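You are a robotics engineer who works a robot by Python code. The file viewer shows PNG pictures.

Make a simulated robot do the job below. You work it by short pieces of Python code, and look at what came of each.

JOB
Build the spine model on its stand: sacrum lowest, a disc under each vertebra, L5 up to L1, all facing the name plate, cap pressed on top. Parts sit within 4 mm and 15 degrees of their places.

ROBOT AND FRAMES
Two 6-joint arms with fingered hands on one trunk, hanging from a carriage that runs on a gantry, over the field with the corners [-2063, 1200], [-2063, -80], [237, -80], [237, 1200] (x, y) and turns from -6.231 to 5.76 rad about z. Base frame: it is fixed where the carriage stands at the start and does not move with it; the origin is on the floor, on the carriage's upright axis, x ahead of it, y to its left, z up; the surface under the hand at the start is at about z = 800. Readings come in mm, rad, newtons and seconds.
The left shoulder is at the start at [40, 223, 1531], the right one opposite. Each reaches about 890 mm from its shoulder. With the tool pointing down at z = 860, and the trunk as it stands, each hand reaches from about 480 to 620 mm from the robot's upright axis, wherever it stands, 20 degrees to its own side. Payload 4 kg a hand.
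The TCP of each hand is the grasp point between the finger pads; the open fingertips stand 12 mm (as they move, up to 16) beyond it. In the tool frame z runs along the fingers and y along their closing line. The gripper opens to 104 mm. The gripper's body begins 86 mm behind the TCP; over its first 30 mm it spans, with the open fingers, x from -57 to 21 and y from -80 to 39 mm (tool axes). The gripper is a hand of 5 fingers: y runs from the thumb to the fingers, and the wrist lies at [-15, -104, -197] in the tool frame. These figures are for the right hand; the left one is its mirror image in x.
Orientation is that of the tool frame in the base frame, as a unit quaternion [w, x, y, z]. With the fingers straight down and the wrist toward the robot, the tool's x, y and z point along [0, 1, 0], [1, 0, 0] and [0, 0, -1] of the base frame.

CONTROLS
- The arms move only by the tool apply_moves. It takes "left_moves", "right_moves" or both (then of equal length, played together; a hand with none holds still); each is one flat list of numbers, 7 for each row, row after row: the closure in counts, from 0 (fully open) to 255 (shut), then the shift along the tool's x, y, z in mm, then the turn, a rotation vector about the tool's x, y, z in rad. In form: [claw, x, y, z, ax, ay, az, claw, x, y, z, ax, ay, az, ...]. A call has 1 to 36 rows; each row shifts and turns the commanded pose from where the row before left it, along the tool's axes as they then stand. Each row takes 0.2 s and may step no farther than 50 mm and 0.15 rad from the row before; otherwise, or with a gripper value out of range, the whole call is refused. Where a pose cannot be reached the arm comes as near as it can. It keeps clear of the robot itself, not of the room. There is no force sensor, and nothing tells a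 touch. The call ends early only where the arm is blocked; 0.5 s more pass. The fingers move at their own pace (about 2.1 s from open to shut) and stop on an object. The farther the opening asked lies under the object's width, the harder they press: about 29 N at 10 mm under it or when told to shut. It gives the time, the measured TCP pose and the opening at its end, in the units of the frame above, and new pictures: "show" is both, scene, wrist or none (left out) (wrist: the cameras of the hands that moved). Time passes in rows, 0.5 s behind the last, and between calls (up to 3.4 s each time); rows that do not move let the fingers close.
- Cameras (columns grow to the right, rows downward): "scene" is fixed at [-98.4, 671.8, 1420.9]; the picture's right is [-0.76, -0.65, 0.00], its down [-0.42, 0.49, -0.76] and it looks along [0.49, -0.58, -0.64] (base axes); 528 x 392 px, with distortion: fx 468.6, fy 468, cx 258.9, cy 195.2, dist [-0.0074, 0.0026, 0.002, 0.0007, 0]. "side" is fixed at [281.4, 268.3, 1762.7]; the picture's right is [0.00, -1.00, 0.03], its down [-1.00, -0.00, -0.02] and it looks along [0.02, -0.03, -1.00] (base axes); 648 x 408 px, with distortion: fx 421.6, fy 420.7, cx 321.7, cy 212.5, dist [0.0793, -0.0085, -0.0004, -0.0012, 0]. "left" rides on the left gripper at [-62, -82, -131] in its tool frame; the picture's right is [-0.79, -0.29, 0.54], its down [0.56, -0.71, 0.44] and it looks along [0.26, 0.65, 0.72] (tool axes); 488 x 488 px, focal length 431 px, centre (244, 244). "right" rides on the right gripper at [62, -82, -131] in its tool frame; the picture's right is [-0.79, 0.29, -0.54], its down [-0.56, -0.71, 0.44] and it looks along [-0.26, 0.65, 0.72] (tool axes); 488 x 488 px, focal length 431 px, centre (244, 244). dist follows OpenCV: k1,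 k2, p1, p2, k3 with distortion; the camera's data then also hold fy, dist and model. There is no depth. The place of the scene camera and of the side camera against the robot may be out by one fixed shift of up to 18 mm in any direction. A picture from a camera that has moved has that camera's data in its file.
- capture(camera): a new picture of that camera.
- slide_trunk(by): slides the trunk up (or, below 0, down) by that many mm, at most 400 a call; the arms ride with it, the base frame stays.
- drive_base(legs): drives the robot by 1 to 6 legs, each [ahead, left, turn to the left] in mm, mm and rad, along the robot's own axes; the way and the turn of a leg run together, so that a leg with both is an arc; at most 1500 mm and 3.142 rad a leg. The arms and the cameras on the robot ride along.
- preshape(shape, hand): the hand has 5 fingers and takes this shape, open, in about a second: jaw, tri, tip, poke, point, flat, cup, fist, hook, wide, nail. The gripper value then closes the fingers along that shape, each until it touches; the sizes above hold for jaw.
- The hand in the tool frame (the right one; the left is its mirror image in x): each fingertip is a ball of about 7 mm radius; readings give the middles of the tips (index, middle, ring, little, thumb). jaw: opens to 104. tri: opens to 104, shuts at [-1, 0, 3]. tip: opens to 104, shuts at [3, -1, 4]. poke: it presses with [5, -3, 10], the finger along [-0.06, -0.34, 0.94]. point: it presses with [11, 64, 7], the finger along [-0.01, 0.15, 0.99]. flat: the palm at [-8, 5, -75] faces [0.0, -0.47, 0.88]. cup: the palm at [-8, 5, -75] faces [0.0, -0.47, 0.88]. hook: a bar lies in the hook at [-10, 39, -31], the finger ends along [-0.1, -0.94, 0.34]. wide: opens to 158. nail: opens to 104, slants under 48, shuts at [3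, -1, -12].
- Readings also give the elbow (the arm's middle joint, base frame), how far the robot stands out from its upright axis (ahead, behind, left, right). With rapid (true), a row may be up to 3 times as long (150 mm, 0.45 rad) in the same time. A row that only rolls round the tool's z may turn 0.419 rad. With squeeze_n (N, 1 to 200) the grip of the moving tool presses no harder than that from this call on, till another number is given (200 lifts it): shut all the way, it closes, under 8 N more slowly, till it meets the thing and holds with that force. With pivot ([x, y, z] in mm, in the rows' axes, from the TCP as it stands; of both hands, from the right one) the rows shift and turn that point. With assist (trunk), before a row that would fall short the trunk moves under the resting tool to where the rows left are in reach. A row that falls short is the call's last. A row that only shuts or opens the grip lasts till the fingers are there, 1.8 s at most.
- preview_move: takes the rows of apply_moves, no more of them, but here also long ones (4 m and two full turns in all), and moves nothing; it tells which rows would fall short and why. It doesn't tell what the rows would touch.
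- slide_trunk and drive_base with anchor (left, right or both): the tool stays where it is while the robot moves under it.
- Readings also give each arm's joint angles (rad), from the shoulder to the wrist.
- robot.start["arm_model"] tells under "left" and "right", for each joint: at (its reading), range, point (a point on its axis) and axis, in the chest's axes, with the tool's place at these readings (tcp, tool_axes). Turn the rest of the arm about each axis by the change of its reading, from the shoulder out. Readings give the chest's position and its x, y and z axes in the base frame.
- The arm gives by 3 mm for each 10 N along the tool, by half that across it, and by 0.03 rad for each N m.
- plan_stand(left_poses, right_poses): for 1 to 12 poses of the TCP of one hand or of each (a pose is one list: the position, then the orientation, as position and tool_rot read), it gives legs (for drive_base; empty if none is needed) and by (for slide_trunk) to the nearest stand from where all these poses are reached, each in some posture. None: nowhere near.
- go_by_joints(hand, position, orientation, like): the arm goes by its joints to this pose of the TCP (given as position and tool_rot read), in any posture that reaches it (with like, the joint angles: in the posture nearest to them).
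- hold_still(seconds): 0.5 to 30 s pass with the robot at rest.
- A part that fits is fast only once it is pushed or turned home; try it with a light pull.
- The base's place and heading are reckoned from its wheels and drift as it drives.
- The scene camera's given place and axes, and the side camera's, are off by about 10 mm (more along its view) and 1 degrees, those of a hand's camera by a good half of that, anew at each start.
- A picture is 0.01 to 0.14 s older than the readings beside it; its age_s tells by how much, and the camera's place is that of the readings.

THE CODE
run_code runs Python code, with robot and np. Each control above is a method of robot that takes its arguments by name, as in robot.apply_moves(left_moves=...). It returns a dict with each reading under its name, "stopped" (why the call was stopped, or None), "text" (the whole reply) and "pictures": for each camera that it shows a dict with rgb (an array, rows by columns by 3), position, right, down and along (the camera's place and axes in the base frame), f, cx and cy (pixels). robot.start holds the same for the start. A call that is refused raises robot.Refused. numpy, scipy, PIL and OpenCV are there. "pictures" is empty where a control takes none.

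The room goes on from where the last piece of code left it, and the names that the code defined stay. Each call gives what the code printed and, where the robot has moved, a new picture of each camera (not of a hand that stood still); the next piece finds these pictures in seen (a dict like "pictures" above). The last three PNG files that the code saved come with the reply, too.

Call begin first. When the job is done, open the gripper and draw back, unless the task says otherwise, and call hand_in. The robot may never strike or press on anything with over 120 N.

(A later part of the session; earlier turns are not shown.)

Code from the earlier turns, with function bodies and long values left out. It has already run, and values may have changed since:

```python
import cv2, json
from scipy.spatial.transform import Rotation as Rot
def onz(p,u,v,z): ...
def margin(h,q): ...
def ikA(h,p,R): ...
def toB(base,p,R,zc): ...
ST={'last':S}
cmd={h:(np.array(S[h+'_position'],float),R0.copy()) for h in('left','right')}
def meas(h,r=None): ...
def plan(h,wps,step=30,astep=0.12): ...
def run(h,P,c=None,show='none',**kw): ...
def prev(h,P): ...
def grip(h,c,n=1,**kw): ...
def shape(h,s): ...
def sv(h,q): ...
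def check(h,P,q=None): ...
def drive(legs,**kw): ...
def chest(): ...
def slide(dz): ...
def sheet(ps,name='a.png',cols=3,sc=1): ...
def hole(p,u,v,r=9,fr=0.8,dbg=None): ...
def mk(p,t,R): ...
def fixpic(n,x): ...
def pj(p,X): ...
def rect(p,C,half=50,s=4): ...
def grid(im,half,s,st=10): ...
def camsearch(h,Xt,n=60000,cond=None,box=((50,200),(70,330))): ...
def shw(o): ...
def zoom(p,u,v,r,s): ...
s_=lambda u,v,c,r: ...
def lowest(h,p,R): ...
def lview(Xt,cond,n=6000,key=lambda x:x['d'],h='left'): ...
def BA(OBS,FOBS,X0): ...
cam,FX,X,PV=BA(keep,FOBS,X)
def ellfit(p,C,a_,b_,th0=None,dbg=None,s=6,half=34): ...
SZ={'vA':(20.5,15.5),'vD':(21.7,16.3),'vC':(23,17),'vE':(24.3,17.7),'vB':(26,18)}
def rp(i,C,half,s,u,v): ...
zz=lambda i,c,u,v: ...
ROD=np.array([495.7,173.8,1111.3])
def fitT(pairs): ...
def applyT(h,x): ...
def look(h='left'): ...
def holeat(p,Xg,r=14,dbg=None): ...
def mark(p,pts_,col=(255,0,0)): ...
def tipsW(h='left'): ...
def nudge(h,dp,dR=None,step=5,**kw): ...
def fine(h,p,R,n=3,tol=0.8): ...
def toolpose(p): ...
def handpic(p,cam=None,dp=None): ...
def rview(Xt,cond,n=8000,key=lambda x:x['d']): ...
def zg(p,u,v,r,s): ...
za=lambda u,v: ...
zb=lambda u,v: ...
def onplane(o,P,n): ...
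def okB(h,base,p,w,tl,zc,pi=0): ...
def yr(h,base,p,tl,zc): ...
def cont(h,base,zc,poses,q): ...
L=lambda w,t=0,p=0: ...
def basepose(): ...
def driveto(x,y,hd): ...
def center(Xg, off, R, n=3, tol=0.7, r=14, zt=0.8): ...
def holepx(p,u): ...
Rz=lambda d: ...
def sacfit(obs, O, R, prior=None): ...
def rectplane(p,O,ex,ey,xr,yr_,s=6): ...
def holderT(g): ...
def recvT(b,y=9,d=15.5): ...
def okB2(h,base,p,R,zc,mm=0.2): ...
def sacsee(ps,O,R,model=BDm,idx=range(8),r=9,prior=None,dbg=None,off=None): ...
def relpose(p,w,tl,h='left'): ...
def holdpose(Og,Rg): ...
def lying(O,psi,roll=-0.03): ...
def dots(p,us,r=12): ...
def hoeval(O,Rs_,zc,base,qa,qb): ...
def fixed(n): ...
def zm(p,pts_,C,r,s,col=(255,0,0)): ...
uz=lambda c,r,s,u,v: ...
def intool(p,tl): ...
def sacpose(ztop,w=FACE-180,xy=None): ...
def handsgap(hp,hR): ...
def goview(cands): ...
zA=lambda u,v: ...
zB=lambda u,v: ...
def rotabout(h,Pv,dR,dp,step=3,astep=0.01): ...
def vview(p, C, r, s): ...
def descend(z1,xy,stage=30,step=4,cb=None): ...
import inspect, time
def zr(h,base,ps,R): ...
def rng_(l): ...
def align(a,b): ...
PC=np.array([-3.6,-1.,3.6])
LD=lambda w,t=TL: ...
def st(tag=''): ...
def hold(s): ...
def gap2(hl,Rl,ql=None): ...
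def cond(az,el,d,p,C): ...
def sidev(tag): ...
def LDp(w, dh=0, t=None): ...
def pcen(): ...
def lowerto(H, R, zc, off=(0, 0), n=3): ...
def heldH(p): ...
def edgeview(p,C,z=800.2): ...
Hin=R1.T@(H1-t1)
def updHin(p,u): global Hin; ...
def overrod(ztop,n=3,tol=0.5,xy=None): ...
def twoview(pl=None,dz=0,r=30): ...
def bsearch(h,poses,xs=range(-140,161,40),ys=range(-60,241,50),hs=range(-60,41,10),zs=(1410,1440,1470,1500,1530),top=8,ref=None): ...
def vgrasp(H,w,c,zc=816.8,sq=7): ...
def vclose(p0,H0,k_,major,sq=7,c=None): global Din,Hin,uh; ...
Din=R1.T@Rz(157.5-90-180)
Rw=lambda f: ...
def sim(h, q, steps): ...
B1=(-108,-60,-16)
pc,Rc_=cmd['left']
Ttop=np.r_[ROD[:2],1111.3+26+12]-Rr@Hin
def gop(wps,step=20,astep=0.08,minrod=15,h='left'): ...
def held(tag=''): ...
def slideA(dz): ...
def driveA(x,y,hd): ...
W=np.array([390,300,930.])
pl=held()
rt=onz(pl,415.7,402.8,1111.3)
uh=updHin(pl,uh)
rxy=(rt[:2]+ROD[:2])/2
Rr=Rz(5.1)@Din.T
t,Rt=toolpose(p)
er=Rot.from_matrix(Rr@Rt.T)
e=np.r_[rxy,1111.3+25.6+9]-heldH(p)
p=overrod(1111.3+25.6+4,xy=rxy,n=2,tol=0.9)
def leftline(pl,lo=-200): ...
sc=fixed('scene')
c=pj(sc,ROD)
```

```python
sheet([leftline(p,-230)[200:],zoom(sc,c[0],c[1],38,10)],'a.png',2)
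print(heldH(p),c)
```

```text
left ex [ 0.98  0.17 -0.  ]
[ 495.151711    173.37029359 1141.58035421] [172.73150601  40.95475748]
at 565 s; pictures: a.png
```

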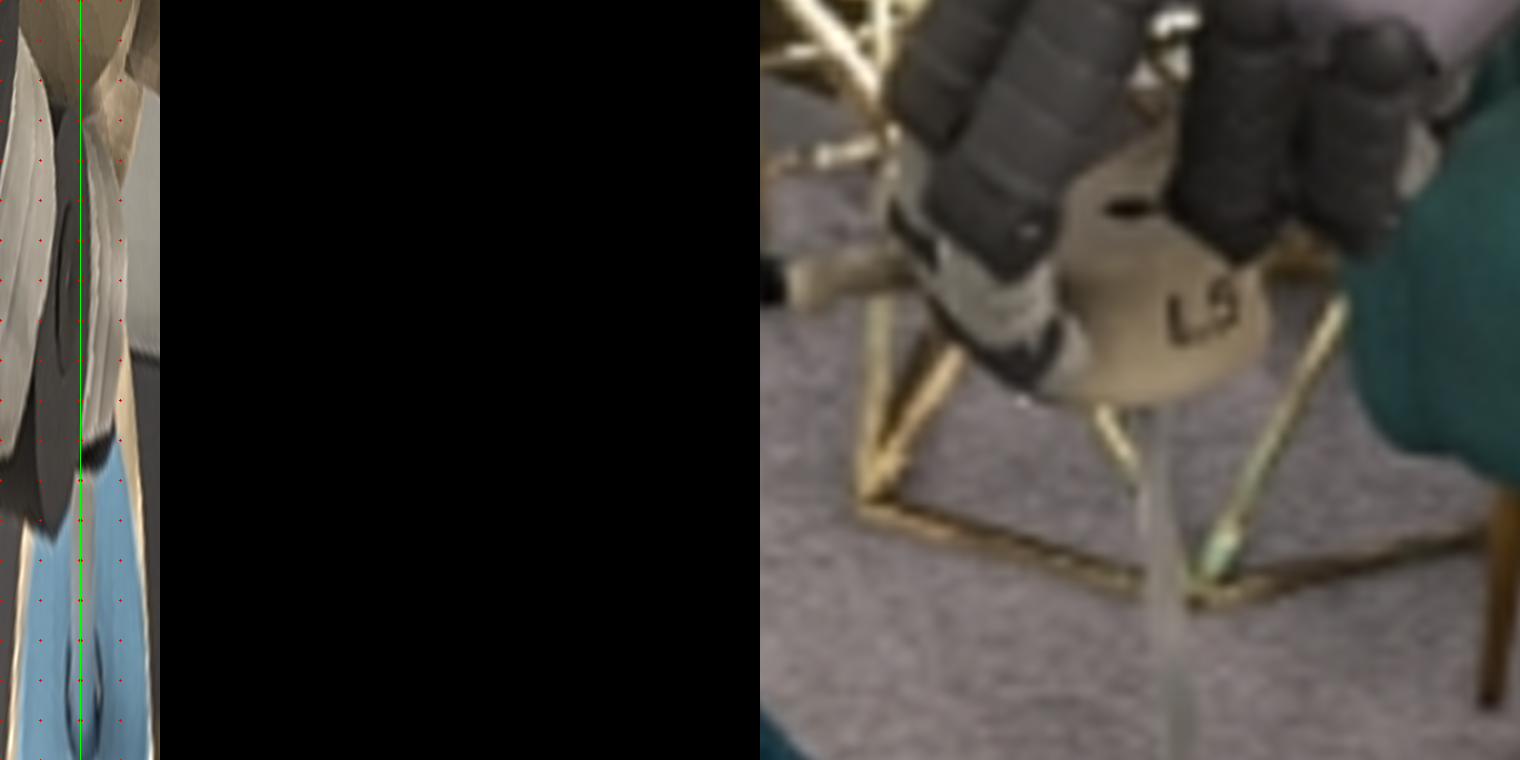

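```python
def thread(dxy=(0,0),steps=(7,7,10,14)):
    ims=[];v=ST['verb'];ST['verb']=False;e0=meas('left')[0][2]-cmd['left'][0][2]
    for i,s in enumerate(steps):
        nudge('left',(*(dxy if i==0 else (0,0)),-s),step=1.5 if i<2 else 2.5)
        p=look();lag=meas('left')[0][2]-cmd['left'][0][2]-e0;u=holepx(p,uh)-uh
        print('z',heldH(p).round(1),'lag',lag.round(1),'px',u.round(1),'open',ST['last']['left_opening']);ims.append(zoom(p,275,345,110,2))
        if lag>3 or (i<len(steps)-1 and np.linalg.norm(u)>5): print('halt');break
    ST['verb']=v;sheet(ims,'a.png',4);return p
p=thread((0.6,0.1))
```

```text
z [ 497.7  172.8 1133.7] lag -0.1 px [-0.2 -0.3] open 44.6
z [ 496.6  172.1 1126.2] lag -0.8 px [-0.5 -0.4] open 44.6
z [ 497.1  173.5 1115.7] lag -2.2 px [-0.6 -0.3] open 44.6
z [ 496.8  173.6 1102.3] lag -0.9 px [-1.3  0. ] open 44.1
at 571 s; pictures: scene, left, side, a.png
```

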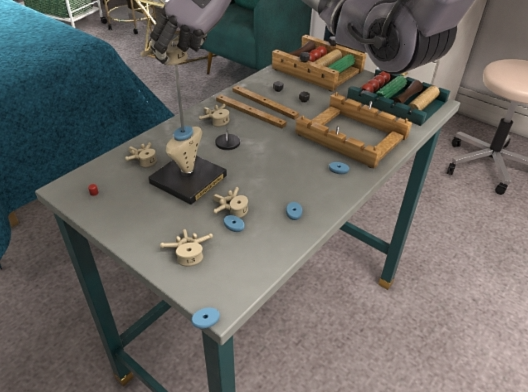

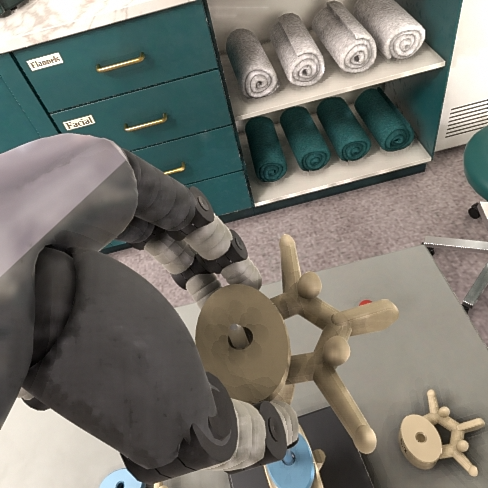

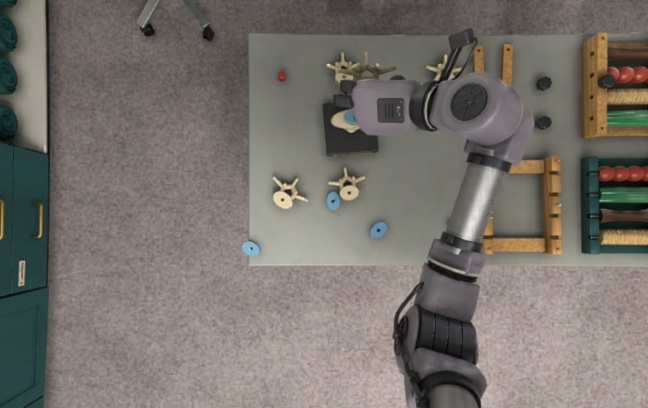

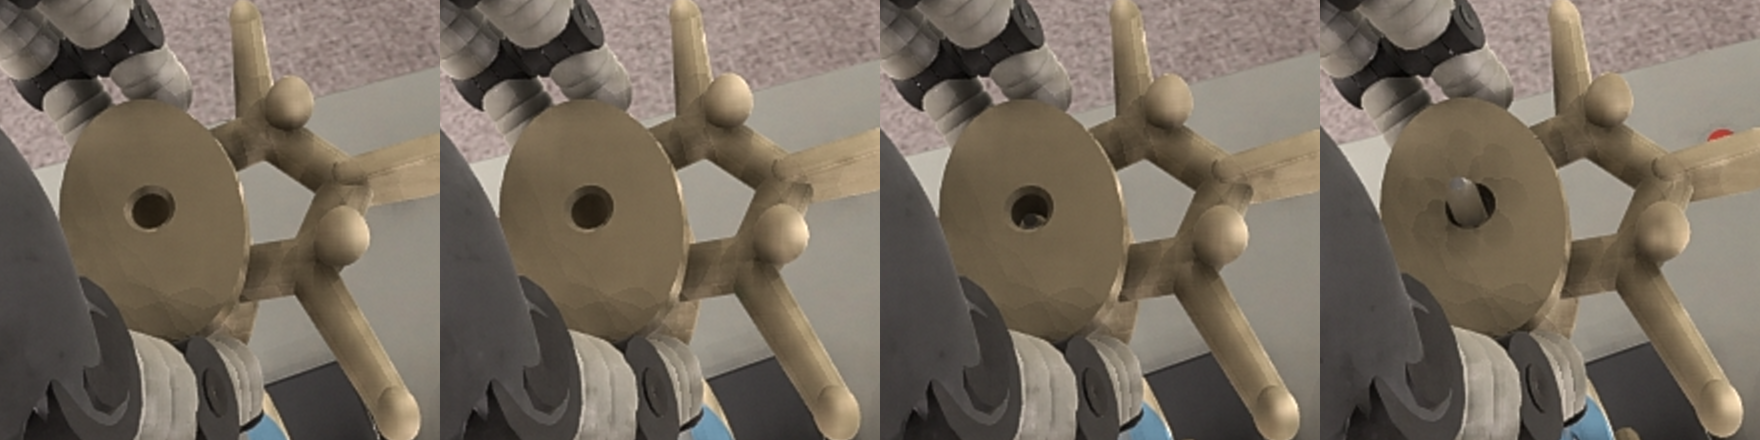

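```python
def down2(zh,xy=None,stage=36,step=6):
    o=meas('left')[1]@Hin;xy=np.array(rxy if xy is None else xy)
    descend(zh-o[2],xy-o[:2],stage=stage,step=step);p=look();print(heldH(p).round(1),ST['last']['left_opening']);return p
p=down2(950.6+4,xy=(496.1,173.5))
dbg=[];e=ellfit(p,heldH(p),*SZ['vB'],95,dbg=dbg);print(e)
sheet([p['rgb'],dbg[0]],'a.png',2)
```

```text
{'err': 0.0, 'margin': 0.37, 'rod': 15, 'fing': 3, 'tab': 191, 'dq': 0.09, 'sv': 0.325, 'q': array([ 0.3 , -0.02,  0.94, -0.82, -1.27,  2.37])} every row is in reach
[[496.2, 175.1, 1063.0], [497.8, 174.4, 1025.4], [496.8, 175.3, 988.3], [495.9, 176.4, 950.6], [497.1, 175.9, 949.5]]
[496.9 173.7 954.7] 44.5
[496.57038626 173.6827934   96.5075928   51.54184041  34.85104334]
at 579 s; pictures: scene, left, side, a.png
```

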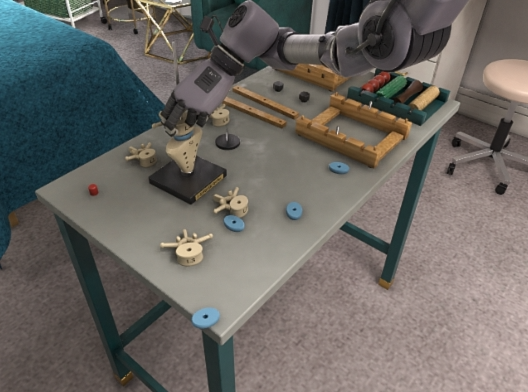

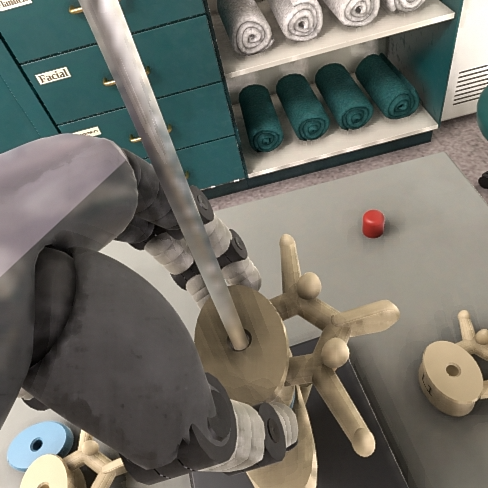

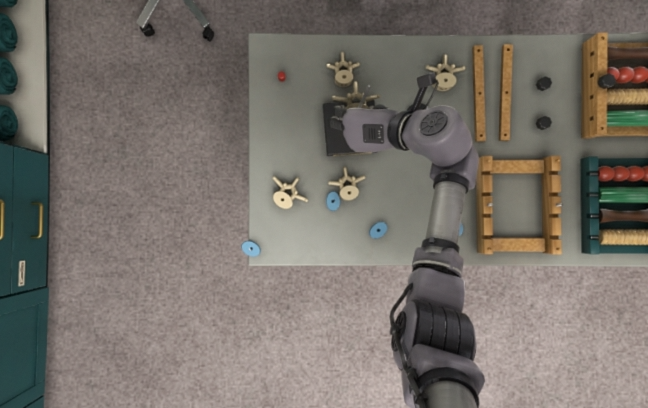

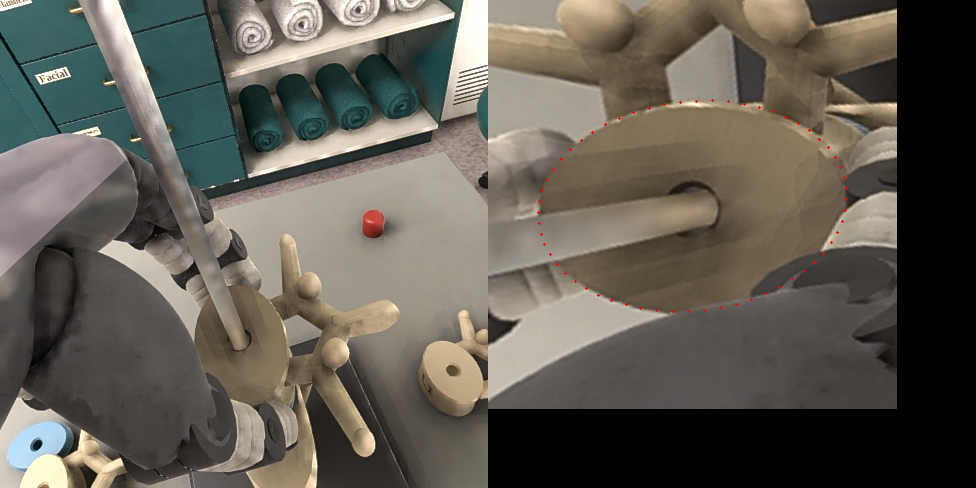

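```python
def vrelease(dz,cs,k_,zt):
    v=ST['verb'];ST['verb']=False
    nudge('left',(0,0,dz),step=2);pa=look();print('seat',heldH(pa).round(1),'lag',(meas('left')[0]-cmd['left'][0]).round(1))
    for c in cs: grip('left',c,2)
    pb=look();print('open',ST['last']['left_opening'])
    nudge('left',(-9,-1,20),step=5);gop([(cmd['left'][0]+[-55,-5,25],None)],step=12,minrod=8)
    pc=look();dbg=[];e=ellfit(pc,np.r_[ROD[:2],zt],*SZ[k_],95,dbg=dbg);print(e.round(1))
    sheet([zoom(pa,275,345,120,2),zoom(pb,275,345,120,2),dbg[0]],'a.png',3);ST['verb']=v
vrelease(-4,(145,125,105,85),'vB',951)
```

```text
seat [496.8 173.8 951.4] lag [-0.5  1.6 -0.3]
open 71.1
[495.5 173.5  92.9  52.   34.4]
at 586 s; pictures: scene, left, side, a.png
```

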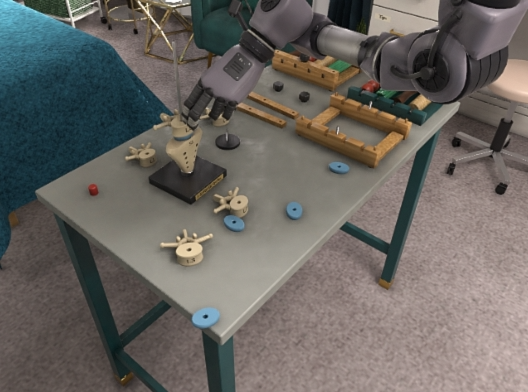

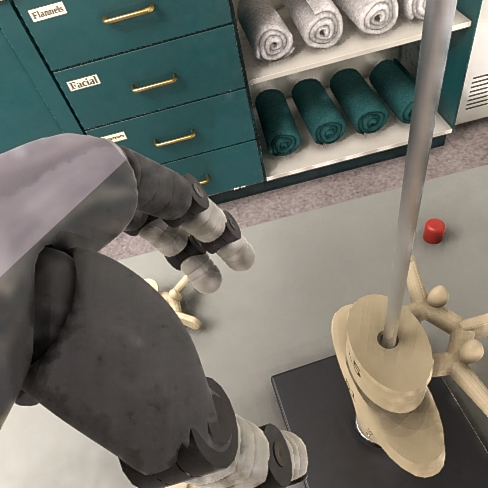

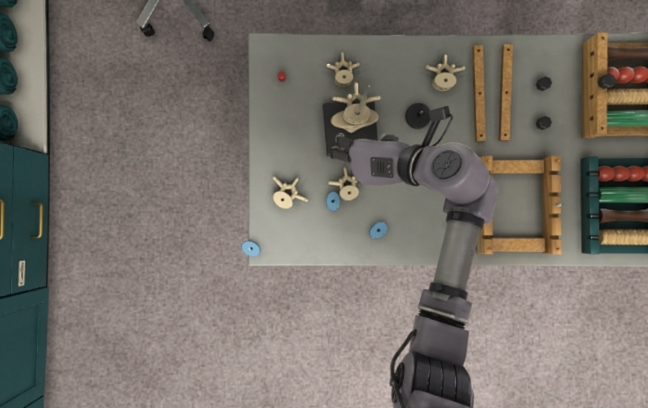

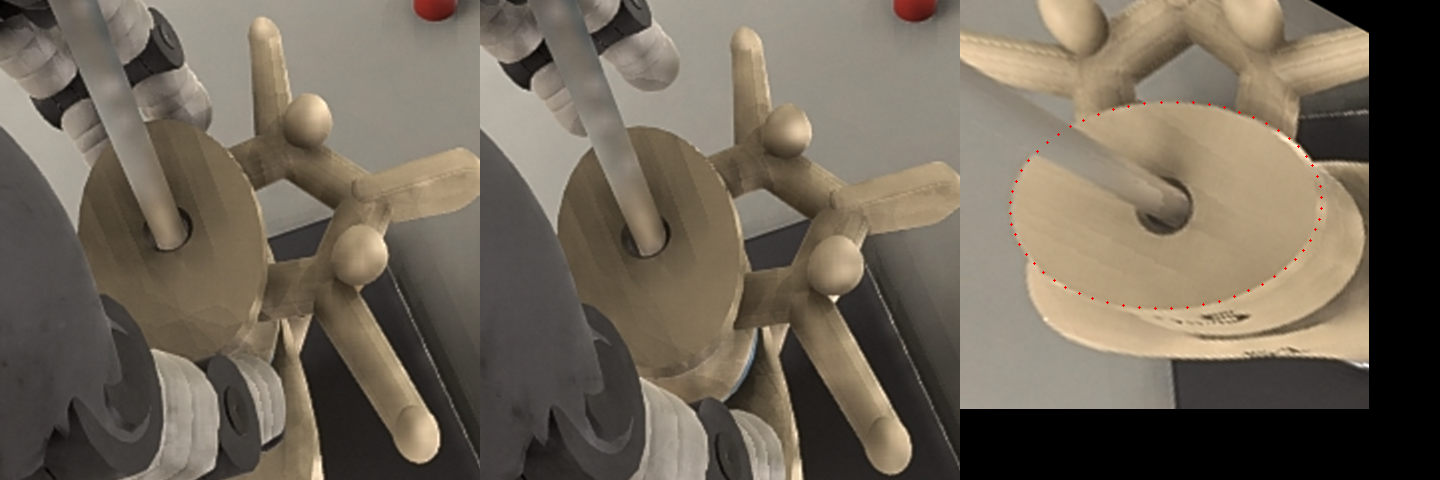

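```python
def dsteps(B,zc,k_,w,ey,q0=None):
    R=LDp(w,2);T=X[k_]-R@PC;Re=LDp(0,2);Te=np.array([190,ey,809.4])-Re@PC;Rp=LDp(0,-7.5);Tp=np.array([190,ey,806.])-Rp@PC
    Rr=LDp(5,-7.5);Tr=np.r_[ROD[:2],1135]
    return [(B,zc,T+[0,0,80],R),(B,zc,T,R),(B,zc,Te,Re),(B,zc,Tp,Rp),(B,zc,Tp+[60,20,90],Rp),(B,zc,Tr+[-20,60,0],Rr),(B,zc,Tr,Rr),(B,zc,Tr-[0,0,180],Rr)]
for B in [basepose(),(-108,-60,-22),(-140,-60,-20),(-108,-70,-25)]:
  for zc in (1440,1480):
    for k_,w,ey in (('d4',42,130),('d5',-67,110)):
        s=dsteps(B,zc,k_,w,ey);qs=[q for q in ikA('left',*toB(B,s[0][2],s[0][3],zc)) if q[4]<0 and sv('left',q)>0]
        if not qs: print(np.round(B),zc,k_,'none');continue
        print(np.round(B),zc,k_,[tuple(float(v) for v in o) for o in sim('left',qs[0],s)[0]])
```

```text
[-100.  -58.  -16.] 1440 d4 [(0.0, 0.2, 0.21, -0.21), (0.0, 0.28, 0.19, -0.12), (0.0, 0.42, 0.14, 0.08), (0.0, 0.4, 0.17, 0.11), (0.369, 0.35, 0.01, 0.3), (0.0, 0.13, 0.05, 1.53), (0.904, 0.0, 0.16, 2.02)]
[-100.  -58.  -16.] 1440 d5 [(0.0, 0.25, 0.43, -0.15), (0.0, 0.3, 0.32, -0.1), (0.0, 0.43, 0.16, 0.03), (0.0, 0.42, 0.19, 0.05), (0.339, 0.33, 0.0, 0.22), (0.0, 0.13, 0.05, 1.53), (0.904, 0.0, 0.16, 2.02)]
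[-100.  -58.  -16.] 1480 d4 [(0.0, 0.24, 0.17, -0.16), (0.0, 0.32, 0.11, -0.08), (0.0, 0.49, 0.1, 0.09), (0.0, 0.46, 0.12, 0.1), (0.0, 0.43, 0.13, 0.25), (0.0, 0.44, 0.19, 0.64), (0.0, 0.49, 0.32, 0.36)]
[-100.  -58.  -16.] 1480 d5 [(0.0, 0.27, 0.38, -0.13), (0.0, 0.32, 0.25, -0.08), (0.0, 0.43, 0.1, 0.03), (0.0, 0.45, 0.13, 0.05), (0.0, 0.42, 0.13, 0.18), (0.0, 0.44, 0.19, 0.64), (0.0, 0.49, 0.32, 0.36)]
[-108  -60  -22] 1440 d4 [(0.0, 0.28, 0.22, -0.12), (0.0, 0.35, 0.16, -0.05), (0.103, 0.37, 0.01, 0.09), (0.098, 0.31, 0.0, 0.13), (3.326, 0.0, 0.0, 0.4), (3.593, 0.0, 0.01, 1.22), (4.731, 0.0, 0.0, 1.26)]
[-108  -60  -22] 1440 d5 [(0.0, 0.38, 0.43, -0.02), (0.0, 0.4, 0.28, 0.01), (0.086, 0.39, 0.01, 0.04), (0.048, 0.34, 0.0, 0.08), (3.023, 0.0, 0.0, 0.31), (2.315, 0.0, 0.0, 1.5), (0.0, 0.41, 0.05, 0.57)]
[-108  -60  -22] 1480 d4 [(0.0, 0.32, 0.18, -0.09), (0.0, 0.38, 0.08, -0.02), (0.067, 0.45, 0.03, 0.08), (0.045, 0.38, 0.02, 0.11), (0.321, 0.16, 0.0, 0.45), (0.408, 0.3, 0.02, 1.03), (0.0, 0.47, 0.19, 0.5)]
[-108  -60  -22] 1480 d5 [(0.0, 0.38, 0.38, -0.02), (0.0, 0.41, 0.2, 0.01), (0.031, 0.45, 0.05, 0.05), (0.04, 0.4, 0.02, 0.06), (0.431, 0.22, 0.0, 0.25), (0.215, 0.3, 0.02, 1.42), (1.046, 0.0, 0.12, 1.8)]
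[-140  -60  -20] 1440 d4 [(0.0, 0.3, 0.24, -0.1), (0.0, 0.36, 0.21, -0.04), (0.0, 0.46, 0.07, 0.13), (0.0, 0.42, 0.11, 0.16), (1.199, 0.22, 0.0, 0.4), (1.161, 0.24, 0.01, 0.9), (0.0, 0.5, 0.24, 0.5)]
[-140  -60  -20] 1440 d5 [(0.0, 0.38, 0.41, -0.02), (0.0, 0.41, 0.31, 0.01), (0.0, 0.47, 0.09, 0.07), (0.0, 0.45, 0.13, 0.1), (3.226, 0.0, 0.01, 0.32), (1.0, 0.0, 0.02, 1.78), (0.724, 0.0, 0.25, 2.34)]
[-140  -60  -20] 1480 d4 [(0.0, 0.33, 0.19, -0.07), (0.0, 0.38, 0.13, -0.02), (0.0, 0.52, 0.06, 0.12), (0.0, 0.49, 0.07, 0.14), (0.0, 0.49, 0.05, 0.33), (0.0, 0.53, 0.13, 0.79), (0.0, 0.58, 0.29, 0.45)]
[-140  -60  -20] 1480 d5 [(0.0, 0.38, 0.34, -0.02), (0.0, 0.41, 0.24, 0.01), (0.0, 0.47, 0.06, 0.07), (0.0, 0.49, 0.08, 0.09), (0.0, 0.51, 0.05, 0.26), (0.0, 0.53, 0.13, 0.79), (0.0, 0.58, 0.29, 0.45)]
[-108  -70  -25] 1440 d4 [(0.0, 0.35, 0.23, -0.05), (0.0, 0.33, 0.12, 0.01), (0.162, 0.32, 0.04, 0.11), (0.165, 0.25, 0.04, 0.14), (0.946, 0.0, 0.0, 0.63), (3.512, 0.0, 0.0, 2.1), (4.363, 0.0, 0.0, 1.75)]
[-108  -70  -25] 1440 d5 [(0.0, 0.46, 0.42, 0.06), (0.0, 0.35, 0.22, 0.08), (0.117, 0.35, 0.01, 0.06), (0.154, 0.26, 0.0, 0.1), (0.917, 0.0, 0.0, 0.45), (3.256, 0.0, 0.0, 1.96), (2.673, 0.0, 0.01, 1.54)]
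[-108  -70  -25] 1480 d4 [(0.0, 0.37, 0.19, -0.03), (0.0, 0.41, 0.02, 0.03), (0.133, 0.41, 0.01, 0.1), (0.177, 0.32, 0.03, 0.12), (0.733, 0.0, 0.01, 0.32), (0.697, 0.0, 0.01, 1.49), (1.018, 0.0, 0.04, 1.53)]
[-108  -70  -25] 1480 d5 [(0.0, 0.45, 0.38, 0.05), (0.0, 0.43, 0.16, 0.07), (0.093, 0.42, 0.06, 0.07), (0.156, 0.35, 0.01, 0.07), (0.736, 0.0, 0.0, 0.32), (0.561, 0.12, 0.01, 1.49), (0.084, 0.42, 0.01, 0.58)]
at 586 s; pictures: none, as the robot has not moved
```

```python
def dsteps(B,zc,P0,w,ey,we,zc2=None):
    R=LDp(w,2);T=P0-R@PC;Re=LDp(we,2);Te=np.array([190,ey,809.4])-Re@PC;Rp=LDp(we,-7.5);Tp=np.array([190,ey,806.])-Rp@PC
    Rr=LDp(5,-7.5);Tr=np.r_[ROD[:2],1135];z2=zc2 or zc;Wp=np.array([360,220,920.])
    return [(B,zc,T+[0,0,50],R),(B,zc,T,R),(B,zc,Te,Re),(B,zc,Tp,Rp),(B,zc,Wp,Rp),(B,z2,Wp,Rp),(B,z2,Tr+[-20,60,0],Rr),(B,z2,Tr,Rr),(B,z2,Tr-[0,0,180],Rr)]
def dscore(B,zc,P0,w,ey,we,zc2):
    s=dsteps(B,zc,P0,w,ey,we,zc2)
    for a in s:
        if not [q for q in ikA('left',*toB(a[0],a[2],a[3],a[1])) if q[4]<0 and sv('left',q)>0.12 and q[1]>-0.16 and margin('left',q)>0.15]: return -1
    qs=[q for q in ikA('left',*toB(B,s[0][2],s[0][3],zc)) if q[4]<0 and sv('left',q)>0]
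    o=np.array(sim('left',qs[0],s)[0],float)
    if o[:,0].max()>0.002:return -1
    return min(o[:,1].min(),o[:,2].min()*1.5,o[:,3].min()+0.36)
t0=time.time()
for k_,w in (('d4',42),('d5',-67)):
    out=[]
    for x in (-180,-140,-100):
        for hd in (-24,-20,-16,-12):
            for zc in (1420,1450):
                for ey,we in ((110,-15),(140,-15),(170,-15),(110,-5),(80,-10)):
                    s=dscore((x,-60,hd),zc,X[k_],w,ey,we,1500)
                    if s>0: out.append((round(float(s),2),x,hd,zc,ey,we))
    out.sort(reverse=True);print(k_,out[:8],time.time()-t0)
```

```text
d4 [(0.27, -180, -16, 1450, 110, -5), (0.27, -180, -16, 1450, 110, -15), (0.27, -180, -16, 1450, 80, -10), (0.26, -180, -16, 1450, 140, -15), (0.26, -180, -16, 1420, 170, -15), (0.26, -180, -16, 1420, 140, -15), (0.26, -180, -16, 1420, 110, -5), (0.26, -180, -16, 1420, 110, -15)] 7.512603044509888
d5 [(0.3, -180, -16, 1450, 110, -15), (0.3, -180, -16, 1450, 80, -10), (0.3, -180, -16, 1420, 140, -15), (0.3, -180, -16, 1420, 110, -5), (0.3, -180, -16, 1420, 110, -15), (0.3, -180, -16, 1420, 80, -10), (0.29, -180, -16, 1450, 110, -5), (0.28, -140, -16, 1450, 80, -10)] 17.291017532348633
at 586 s; pictures: none, as the robot has not moved
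```

```python
driveto(-180,-60,-16)
shape('left','tip');grip('left',125,1)
k_='d4';R=LDp(42,2);T=X[k_]+[0,0,25]-R@PC
gop([((310,170,990),LDp(50,2))],step=25,astep=0.1)
slide(1450-chest()[0][2])
gop([(T+[0,10,30],R),(T,R)])
p=look();H,u=holeat(p,X[k_]);dbg=[];e=ellfit(p,H,21.8,15.3,132,dbg=dbg);print(H,u,e)
sheet([p['rgb'],dbg[0]],'a.png',2)
```

```text
[-177.0, -64.0, -0.275] [-182.9, -60.9, 1531.5] None
[-182.9  -60.9  -15.7]
left at [354.2 166.6 991.1] err [-0.3  0.   0. ] [-2.  2. -0.] open 53.2 t 589.4
left at [312.6 169.3 991.5] err [ 2.6 -0.7  1.5] [ 0. -1. -0.] open 53.1 t 591.2
trunk [-181.3, -60.7, 1450.1] [ 1.4 -2.3  0.9] None
left at [257.3 108.5 835.7] err [ 1.4 -3.8 -0.2] [ 3.  0. -2.] open 53.1 t 594.8
[258.93647188 106.96435167 809.26103005] (np.float64(256.2261974037012), np.float64(362.9722911202856)) [260.12563624 106.89625659 123.17878012  44.40471005  30.35040822]
at 595 s; pictures: scene, right, left, side, a.png
```

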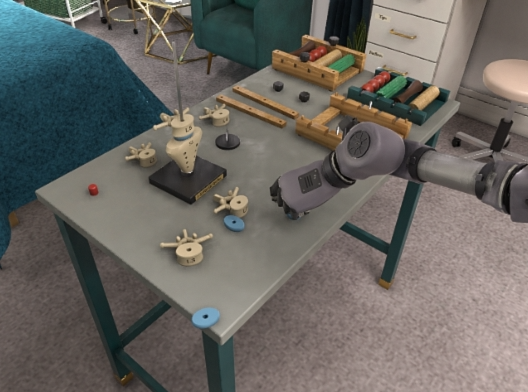

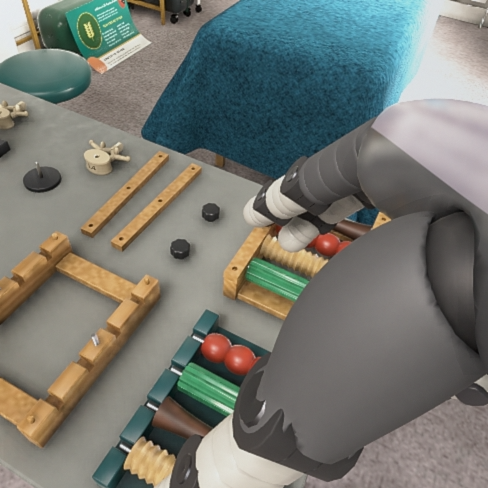

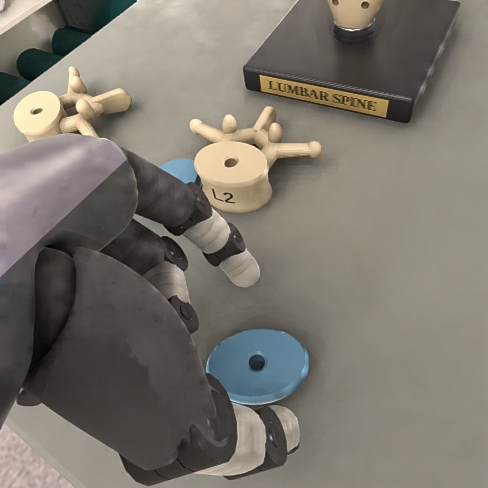

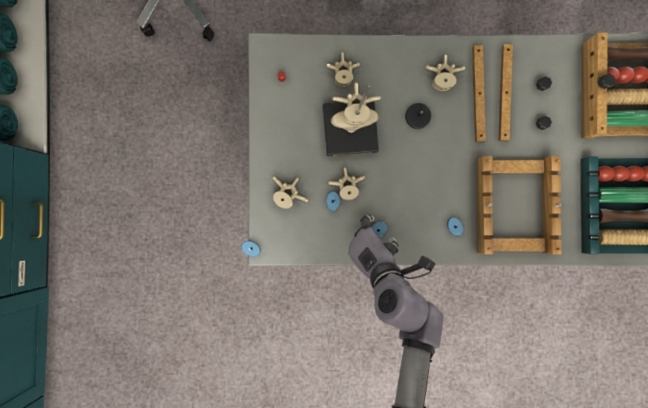

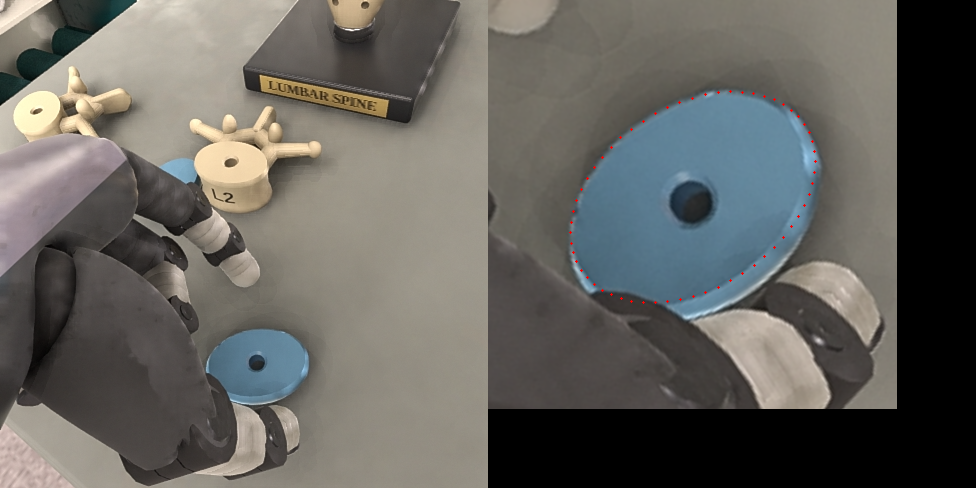

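```python
def dpinch(H,w):
    global Hin,uh
    R=LDp(w,2);v=ST['verb'];ST['verb']=False
    grip('left',140,1,squeeze_n=3)
    H=lowerto(H,R,810.0);ST['verb']=False
    p0=look();H0,u0=holeat(p0,H);dbg=[];e=ellfit(p0,H0,21.8,15.3,w+90,dbg=dbg);t,Rt=toolpose(p0);print('pre',H0.round(1),np.round(u0,1),e.round(1),(Rt.T@(H0-t)).round(1))
    grip('left',165,1);grip('left',255,3,squeeze_n=3);st('shut')
    p1=look();H1,u1=holeat(p1,H0);t1,R1=toolpose(p1);Hin=R1.T@(H1-t1);print(H1.round(1),np.round(u1,1),Hin.round(1),ST['last']['left_opening'])
    nudge('left',(0,0,2.5),step=2);p2=look();uh=holepx(p2,u1);print(uh.round(1));st()
    sheet([zoom(x,265,345,100,2) for x in(p0,p1,p2)]+dbg,'a.png',4);ST['verb']=v
dpinch(H,35)
```

```text
hole [258.9 108.3 809.3] e [-1.5  2.3 -3.8] rot [-6. -1.  0.]
  hole [258.9 106.9 809.3] e [-0.1  0.6 -0.4] rot [-5. -2. -1.]
down cmd z 812.2 err [ 2.5 -0.3  0.1] [ 3. -1. -1.] tips z [809.2 812. ] [[-8.1, 29.1, 4.5], [-0.1, -32.0, 3.5]]
pre [259.  108.5 809.3] [256.3 344.5] [259.5 108.7 122.1  44.4  31.1] [-2.9 -1.6  4.4]
shut cmd z 812.2 err [ 2.4 -0.5  0.1] [ 1. -0. -2.] tips z [810.6 811.8] [[-7.5, 19.5, 3.5], [0.3, -22.3, 2.6]]
[258.7 108.3 809.3] [256.1 345.1] [-2.7 -1.8  4.4] 27.1
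[255.  346.3]
 cmd z 814.7 err [ 2.2 -1.3 -0.4] [ 5.  2. -2.] tips z [812.6 813. ] [[-7.5, 19.5, 3.5], [1.1, -21.3, 3.0]]
at 601 s; pictures: scene, left, side, a.png
```

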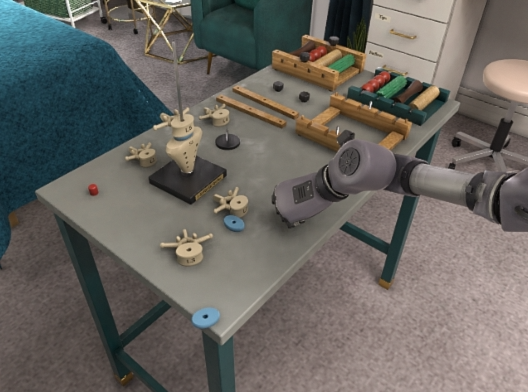

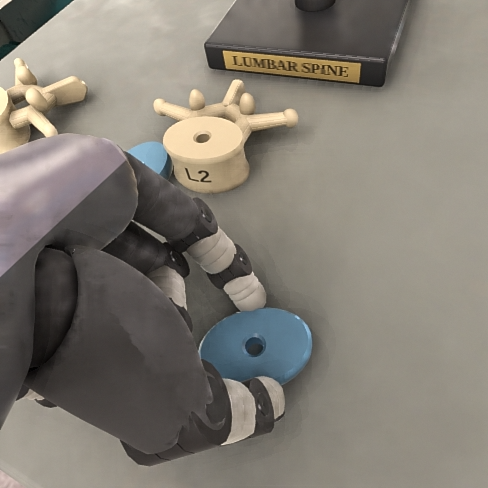

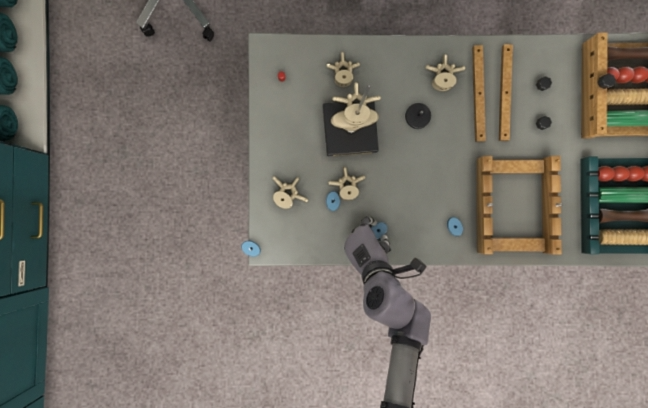

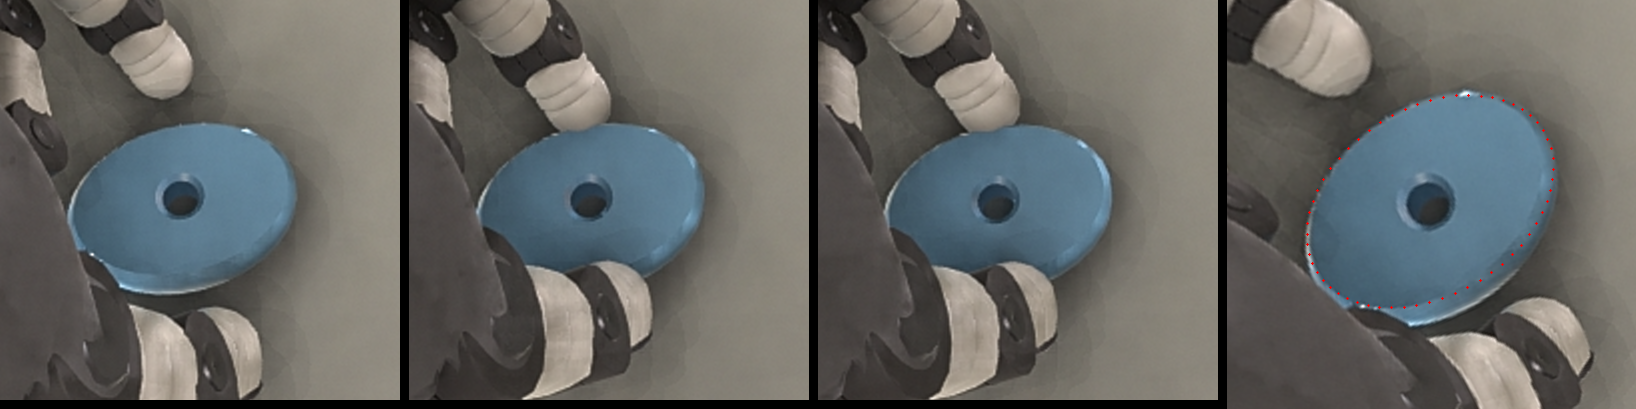

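```python
def dslide(wps,zh=811.6):
    # wps: (x,y,yaw); hole kept about 2 mm above its resting height
    v=ST['verb'];ST['verb']=False
    for x,y,w in wps:
        p=look();off=cmd['left'][0]-toolpose(p)[0];R=LDp(w,2);T=np.array([x,y,zh])-R@Hin+off*[0.5,0.5,0.7]
        gop([(T,R)],step=7,astep=0.05);p=look();du=holepx(p,uh)-uh;print(du.round(1),heldH(p).round(1),ST['last']['left_opening'])
        if np.linalg.norm(du)>3: print('SLIP');break
    ST['verb']=v;sheet([p['rgb'],edgeview(p,heldH(p))],'a.png',2);return p
p=dslide([(235,110,15),(215,112,-3),(200,113,-8)])
```

```text
[-0.1 -1.3] [235.3 107.7 813.6] 26.8
[-0.3  0. ] [216.  112.7 810.7] 26.7
[ 0.6 -0.3] [199.7 111.7 811.9] 26.7
at 605 s; pictures: scene, left, side, a.png
```

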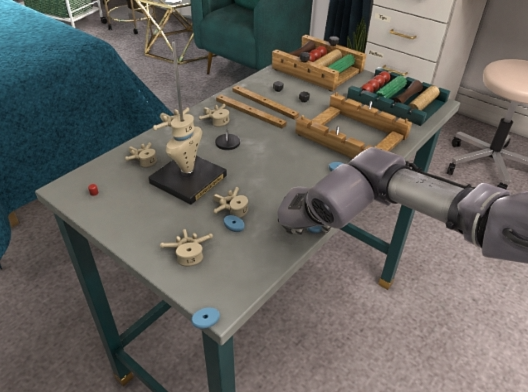

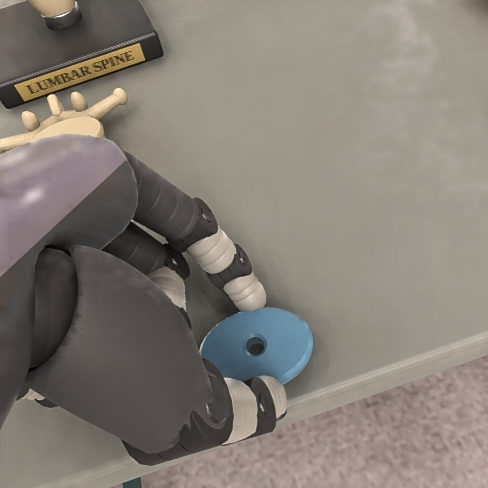

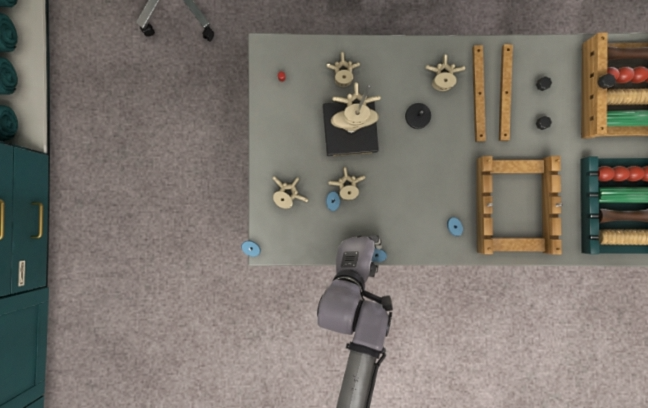

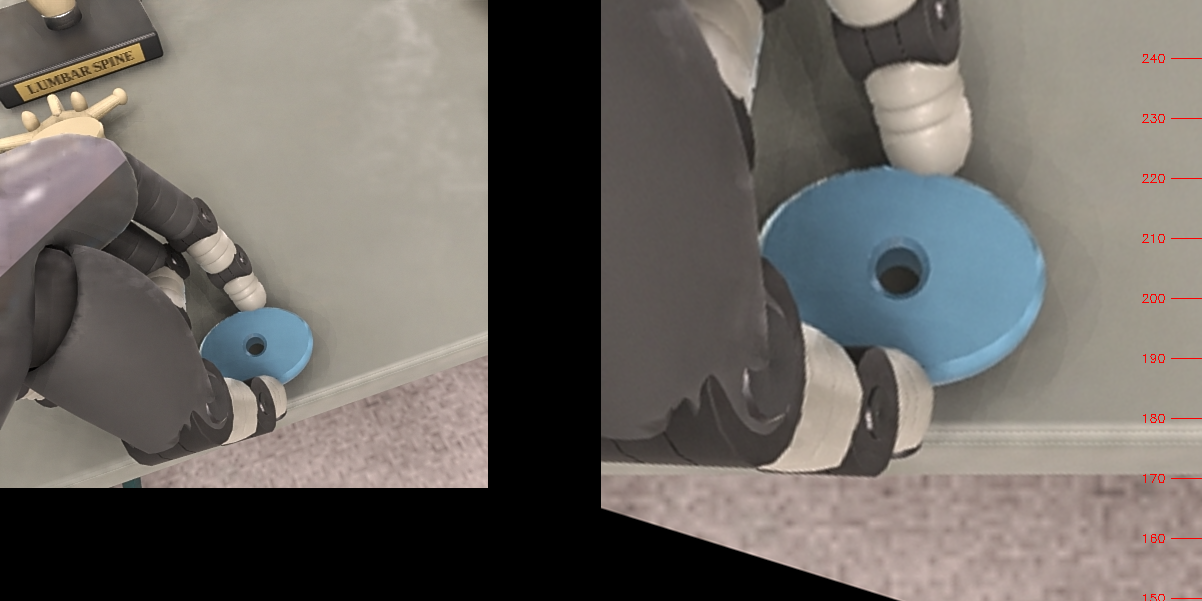

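```python
def dedge(p,we,xt=189.5,dvec=(1,0)):
    v=ST['verb'];ST['verb']=False
    Hc=heldH(p);nudge('left',(xt-Hc[0],0,0),step=3);p=look();Hc=heldH(p)
    nudge('left',(np.clip(xt-Hc[0],-1.5,1.5)*0.6,0,np.clip(809.3-Hc[2],-3.5,0)),step=2);pa=look();print(holepx(pa,uh)-uh,heldH(pa).round(1))
    grip('left',155,3);pb=look();Hb,ub=holeat(pb,np.r_[heldH(pa)[:2],809.4]);e=ellfit(pb,Hb,21.8,15.3,we+90);print(Hb.round(1),e.round(1))
    return dpitch(Hb,(we+e[2]-90)/2,pb)
def dpitch(Hb,w,pb):
    R=LDp(w,-7.5);off=cmd['left'][0]-toolpose(pb)[0];lat=Rz(w)@[0,1,0.]
    T=np.r_[Hb[:2],807.0]+lat*0.5-R@PC+off*[1,1,0.7]
    gop([(T,R)],step=3,astep=0.04);p0=look();H0,u0=holeat(p0,Hb);t,Rt=toolpose(p0)
    print('pitched',H0.round(1),np.round(u0,1),'pinch-hole',(Rz(-w)@(t+Rt@PC-H0)).round(1),tipsW()[[0,4],2].round(1))
    sheet([edgeview(pb,Hb),edgeview(p0,Hb,809.4),zoom(p0,265,345,100,3)],'a.png',3);return p0,H0,w
p0,H0,wd=dedge(p,-8)
```

```text
[ 0.20512454 -0.77185413] [189.8 111.  810. ]
[190.  111.4 809.4] [189.1 111.9  84.2  45.5  34.2]
pitched [189.6 111.6 809.4] [257.8 338.7] pinch-hole [ 1.1  1.  -3.4] [810.6 801.8]
at 611 s; pictures: scene, left, side, a.png
```

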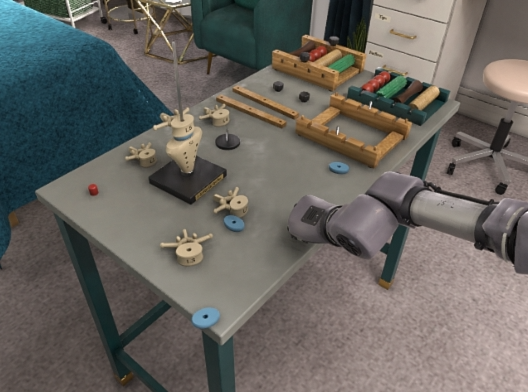

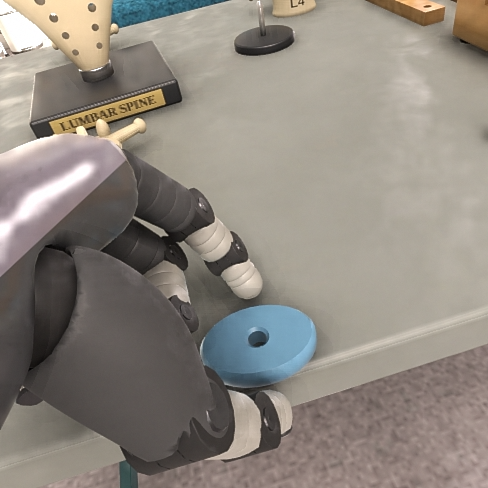

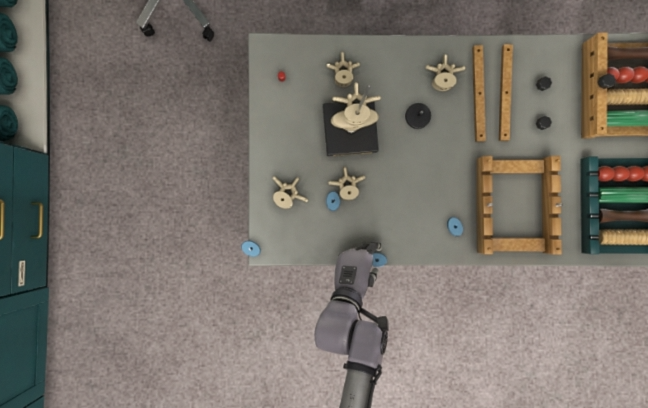

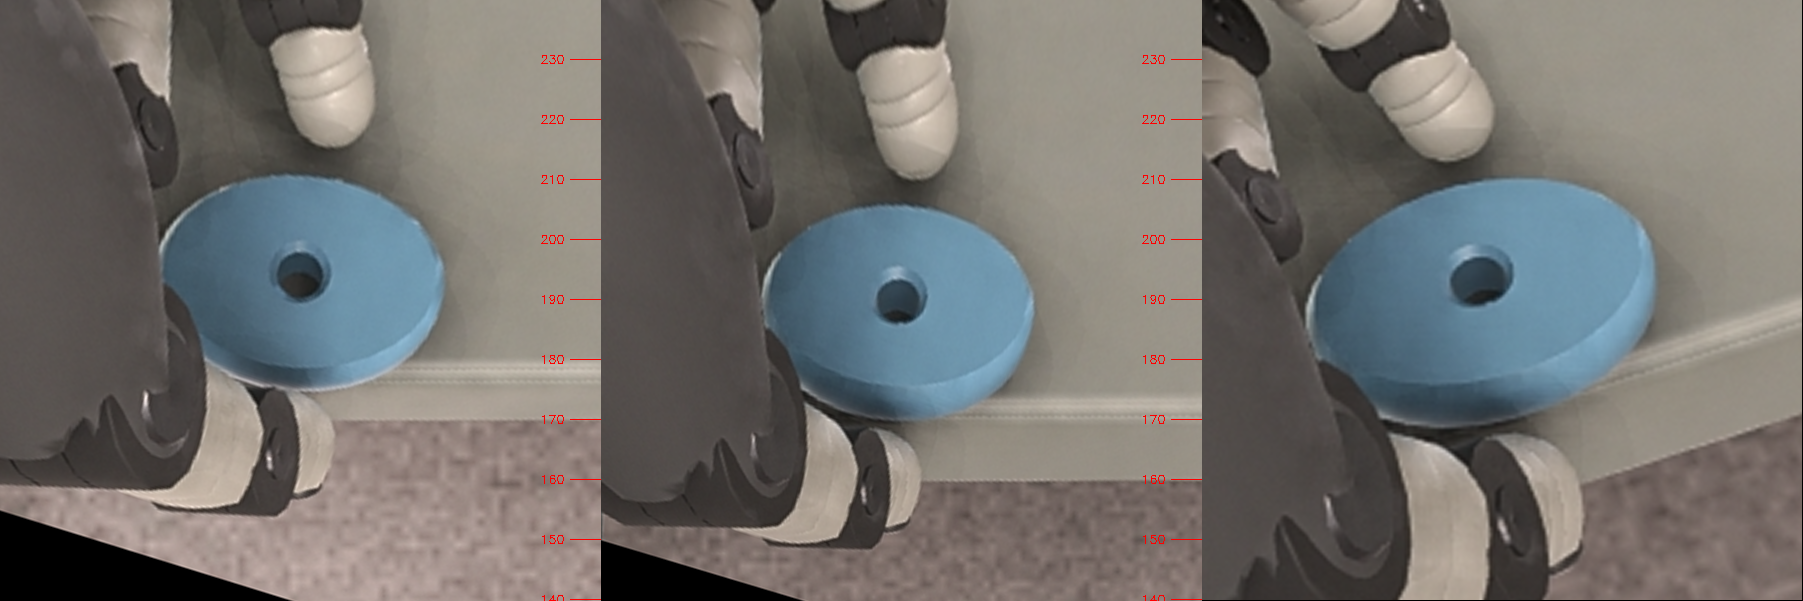

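```python
def dclose(H0,w,inward=(40,25)):
    global Hin,Din,uh
    v=ST['verb'];ST['verb']=False
    p0=look();H0,u0=holeat(p0,H0)
    grip('left',170,1);grip('left',255,3,squeeze_n=5);st('shut')
    p1=look();H1,u1=holeat(p1,H0);t1,R1=toolpose(p1);Hin=R1.T@(H1-t1);Din=R1.T@Rz(w);print(np.round(u0,1),np.round(u1,1),Hin.round(1),ST['last']['left_opening'])
    d=np.array(inward)/np.linalg.norm(inward)
    nudge('left',(*d*0.5,4),step=2);p2=look();u2=holepx(p2,u1);print(u2.round(1));ims=[p0,p1,p2]
    if np.linalg.norm(u2-u1)<2.5:
        nudge('left',(*d,7),step=3);nudge('left',(*inward,1),step=8);hold(4);p3=look();uh=holepx(p3,u2);print(uh.round(1),ST['last']['left_opening']);ims.append(p3)
    sheet([zoom(x,265,345,100,2) for x in ims],'a.png',4);ST['verb']=v
nudge('left',(0,-1,0))
dclose(H0,-6.5)
```

```text
shut cmd z 807.4 err [ 2.4 -1.1  0.6] [ 1. -1.  2.] tips z [810.7 802. ] [[-7.6, 21.5, 3.6], [0.5, -22.5, 3.6]]
[255.5 340.9] [254.1 336.1] [-4.9 -0.2  0.5] 27.7
[254.1 336.3]
[254.1 336.2] 27.5
at 622 s; pictures: scene, left, side, a.png
```

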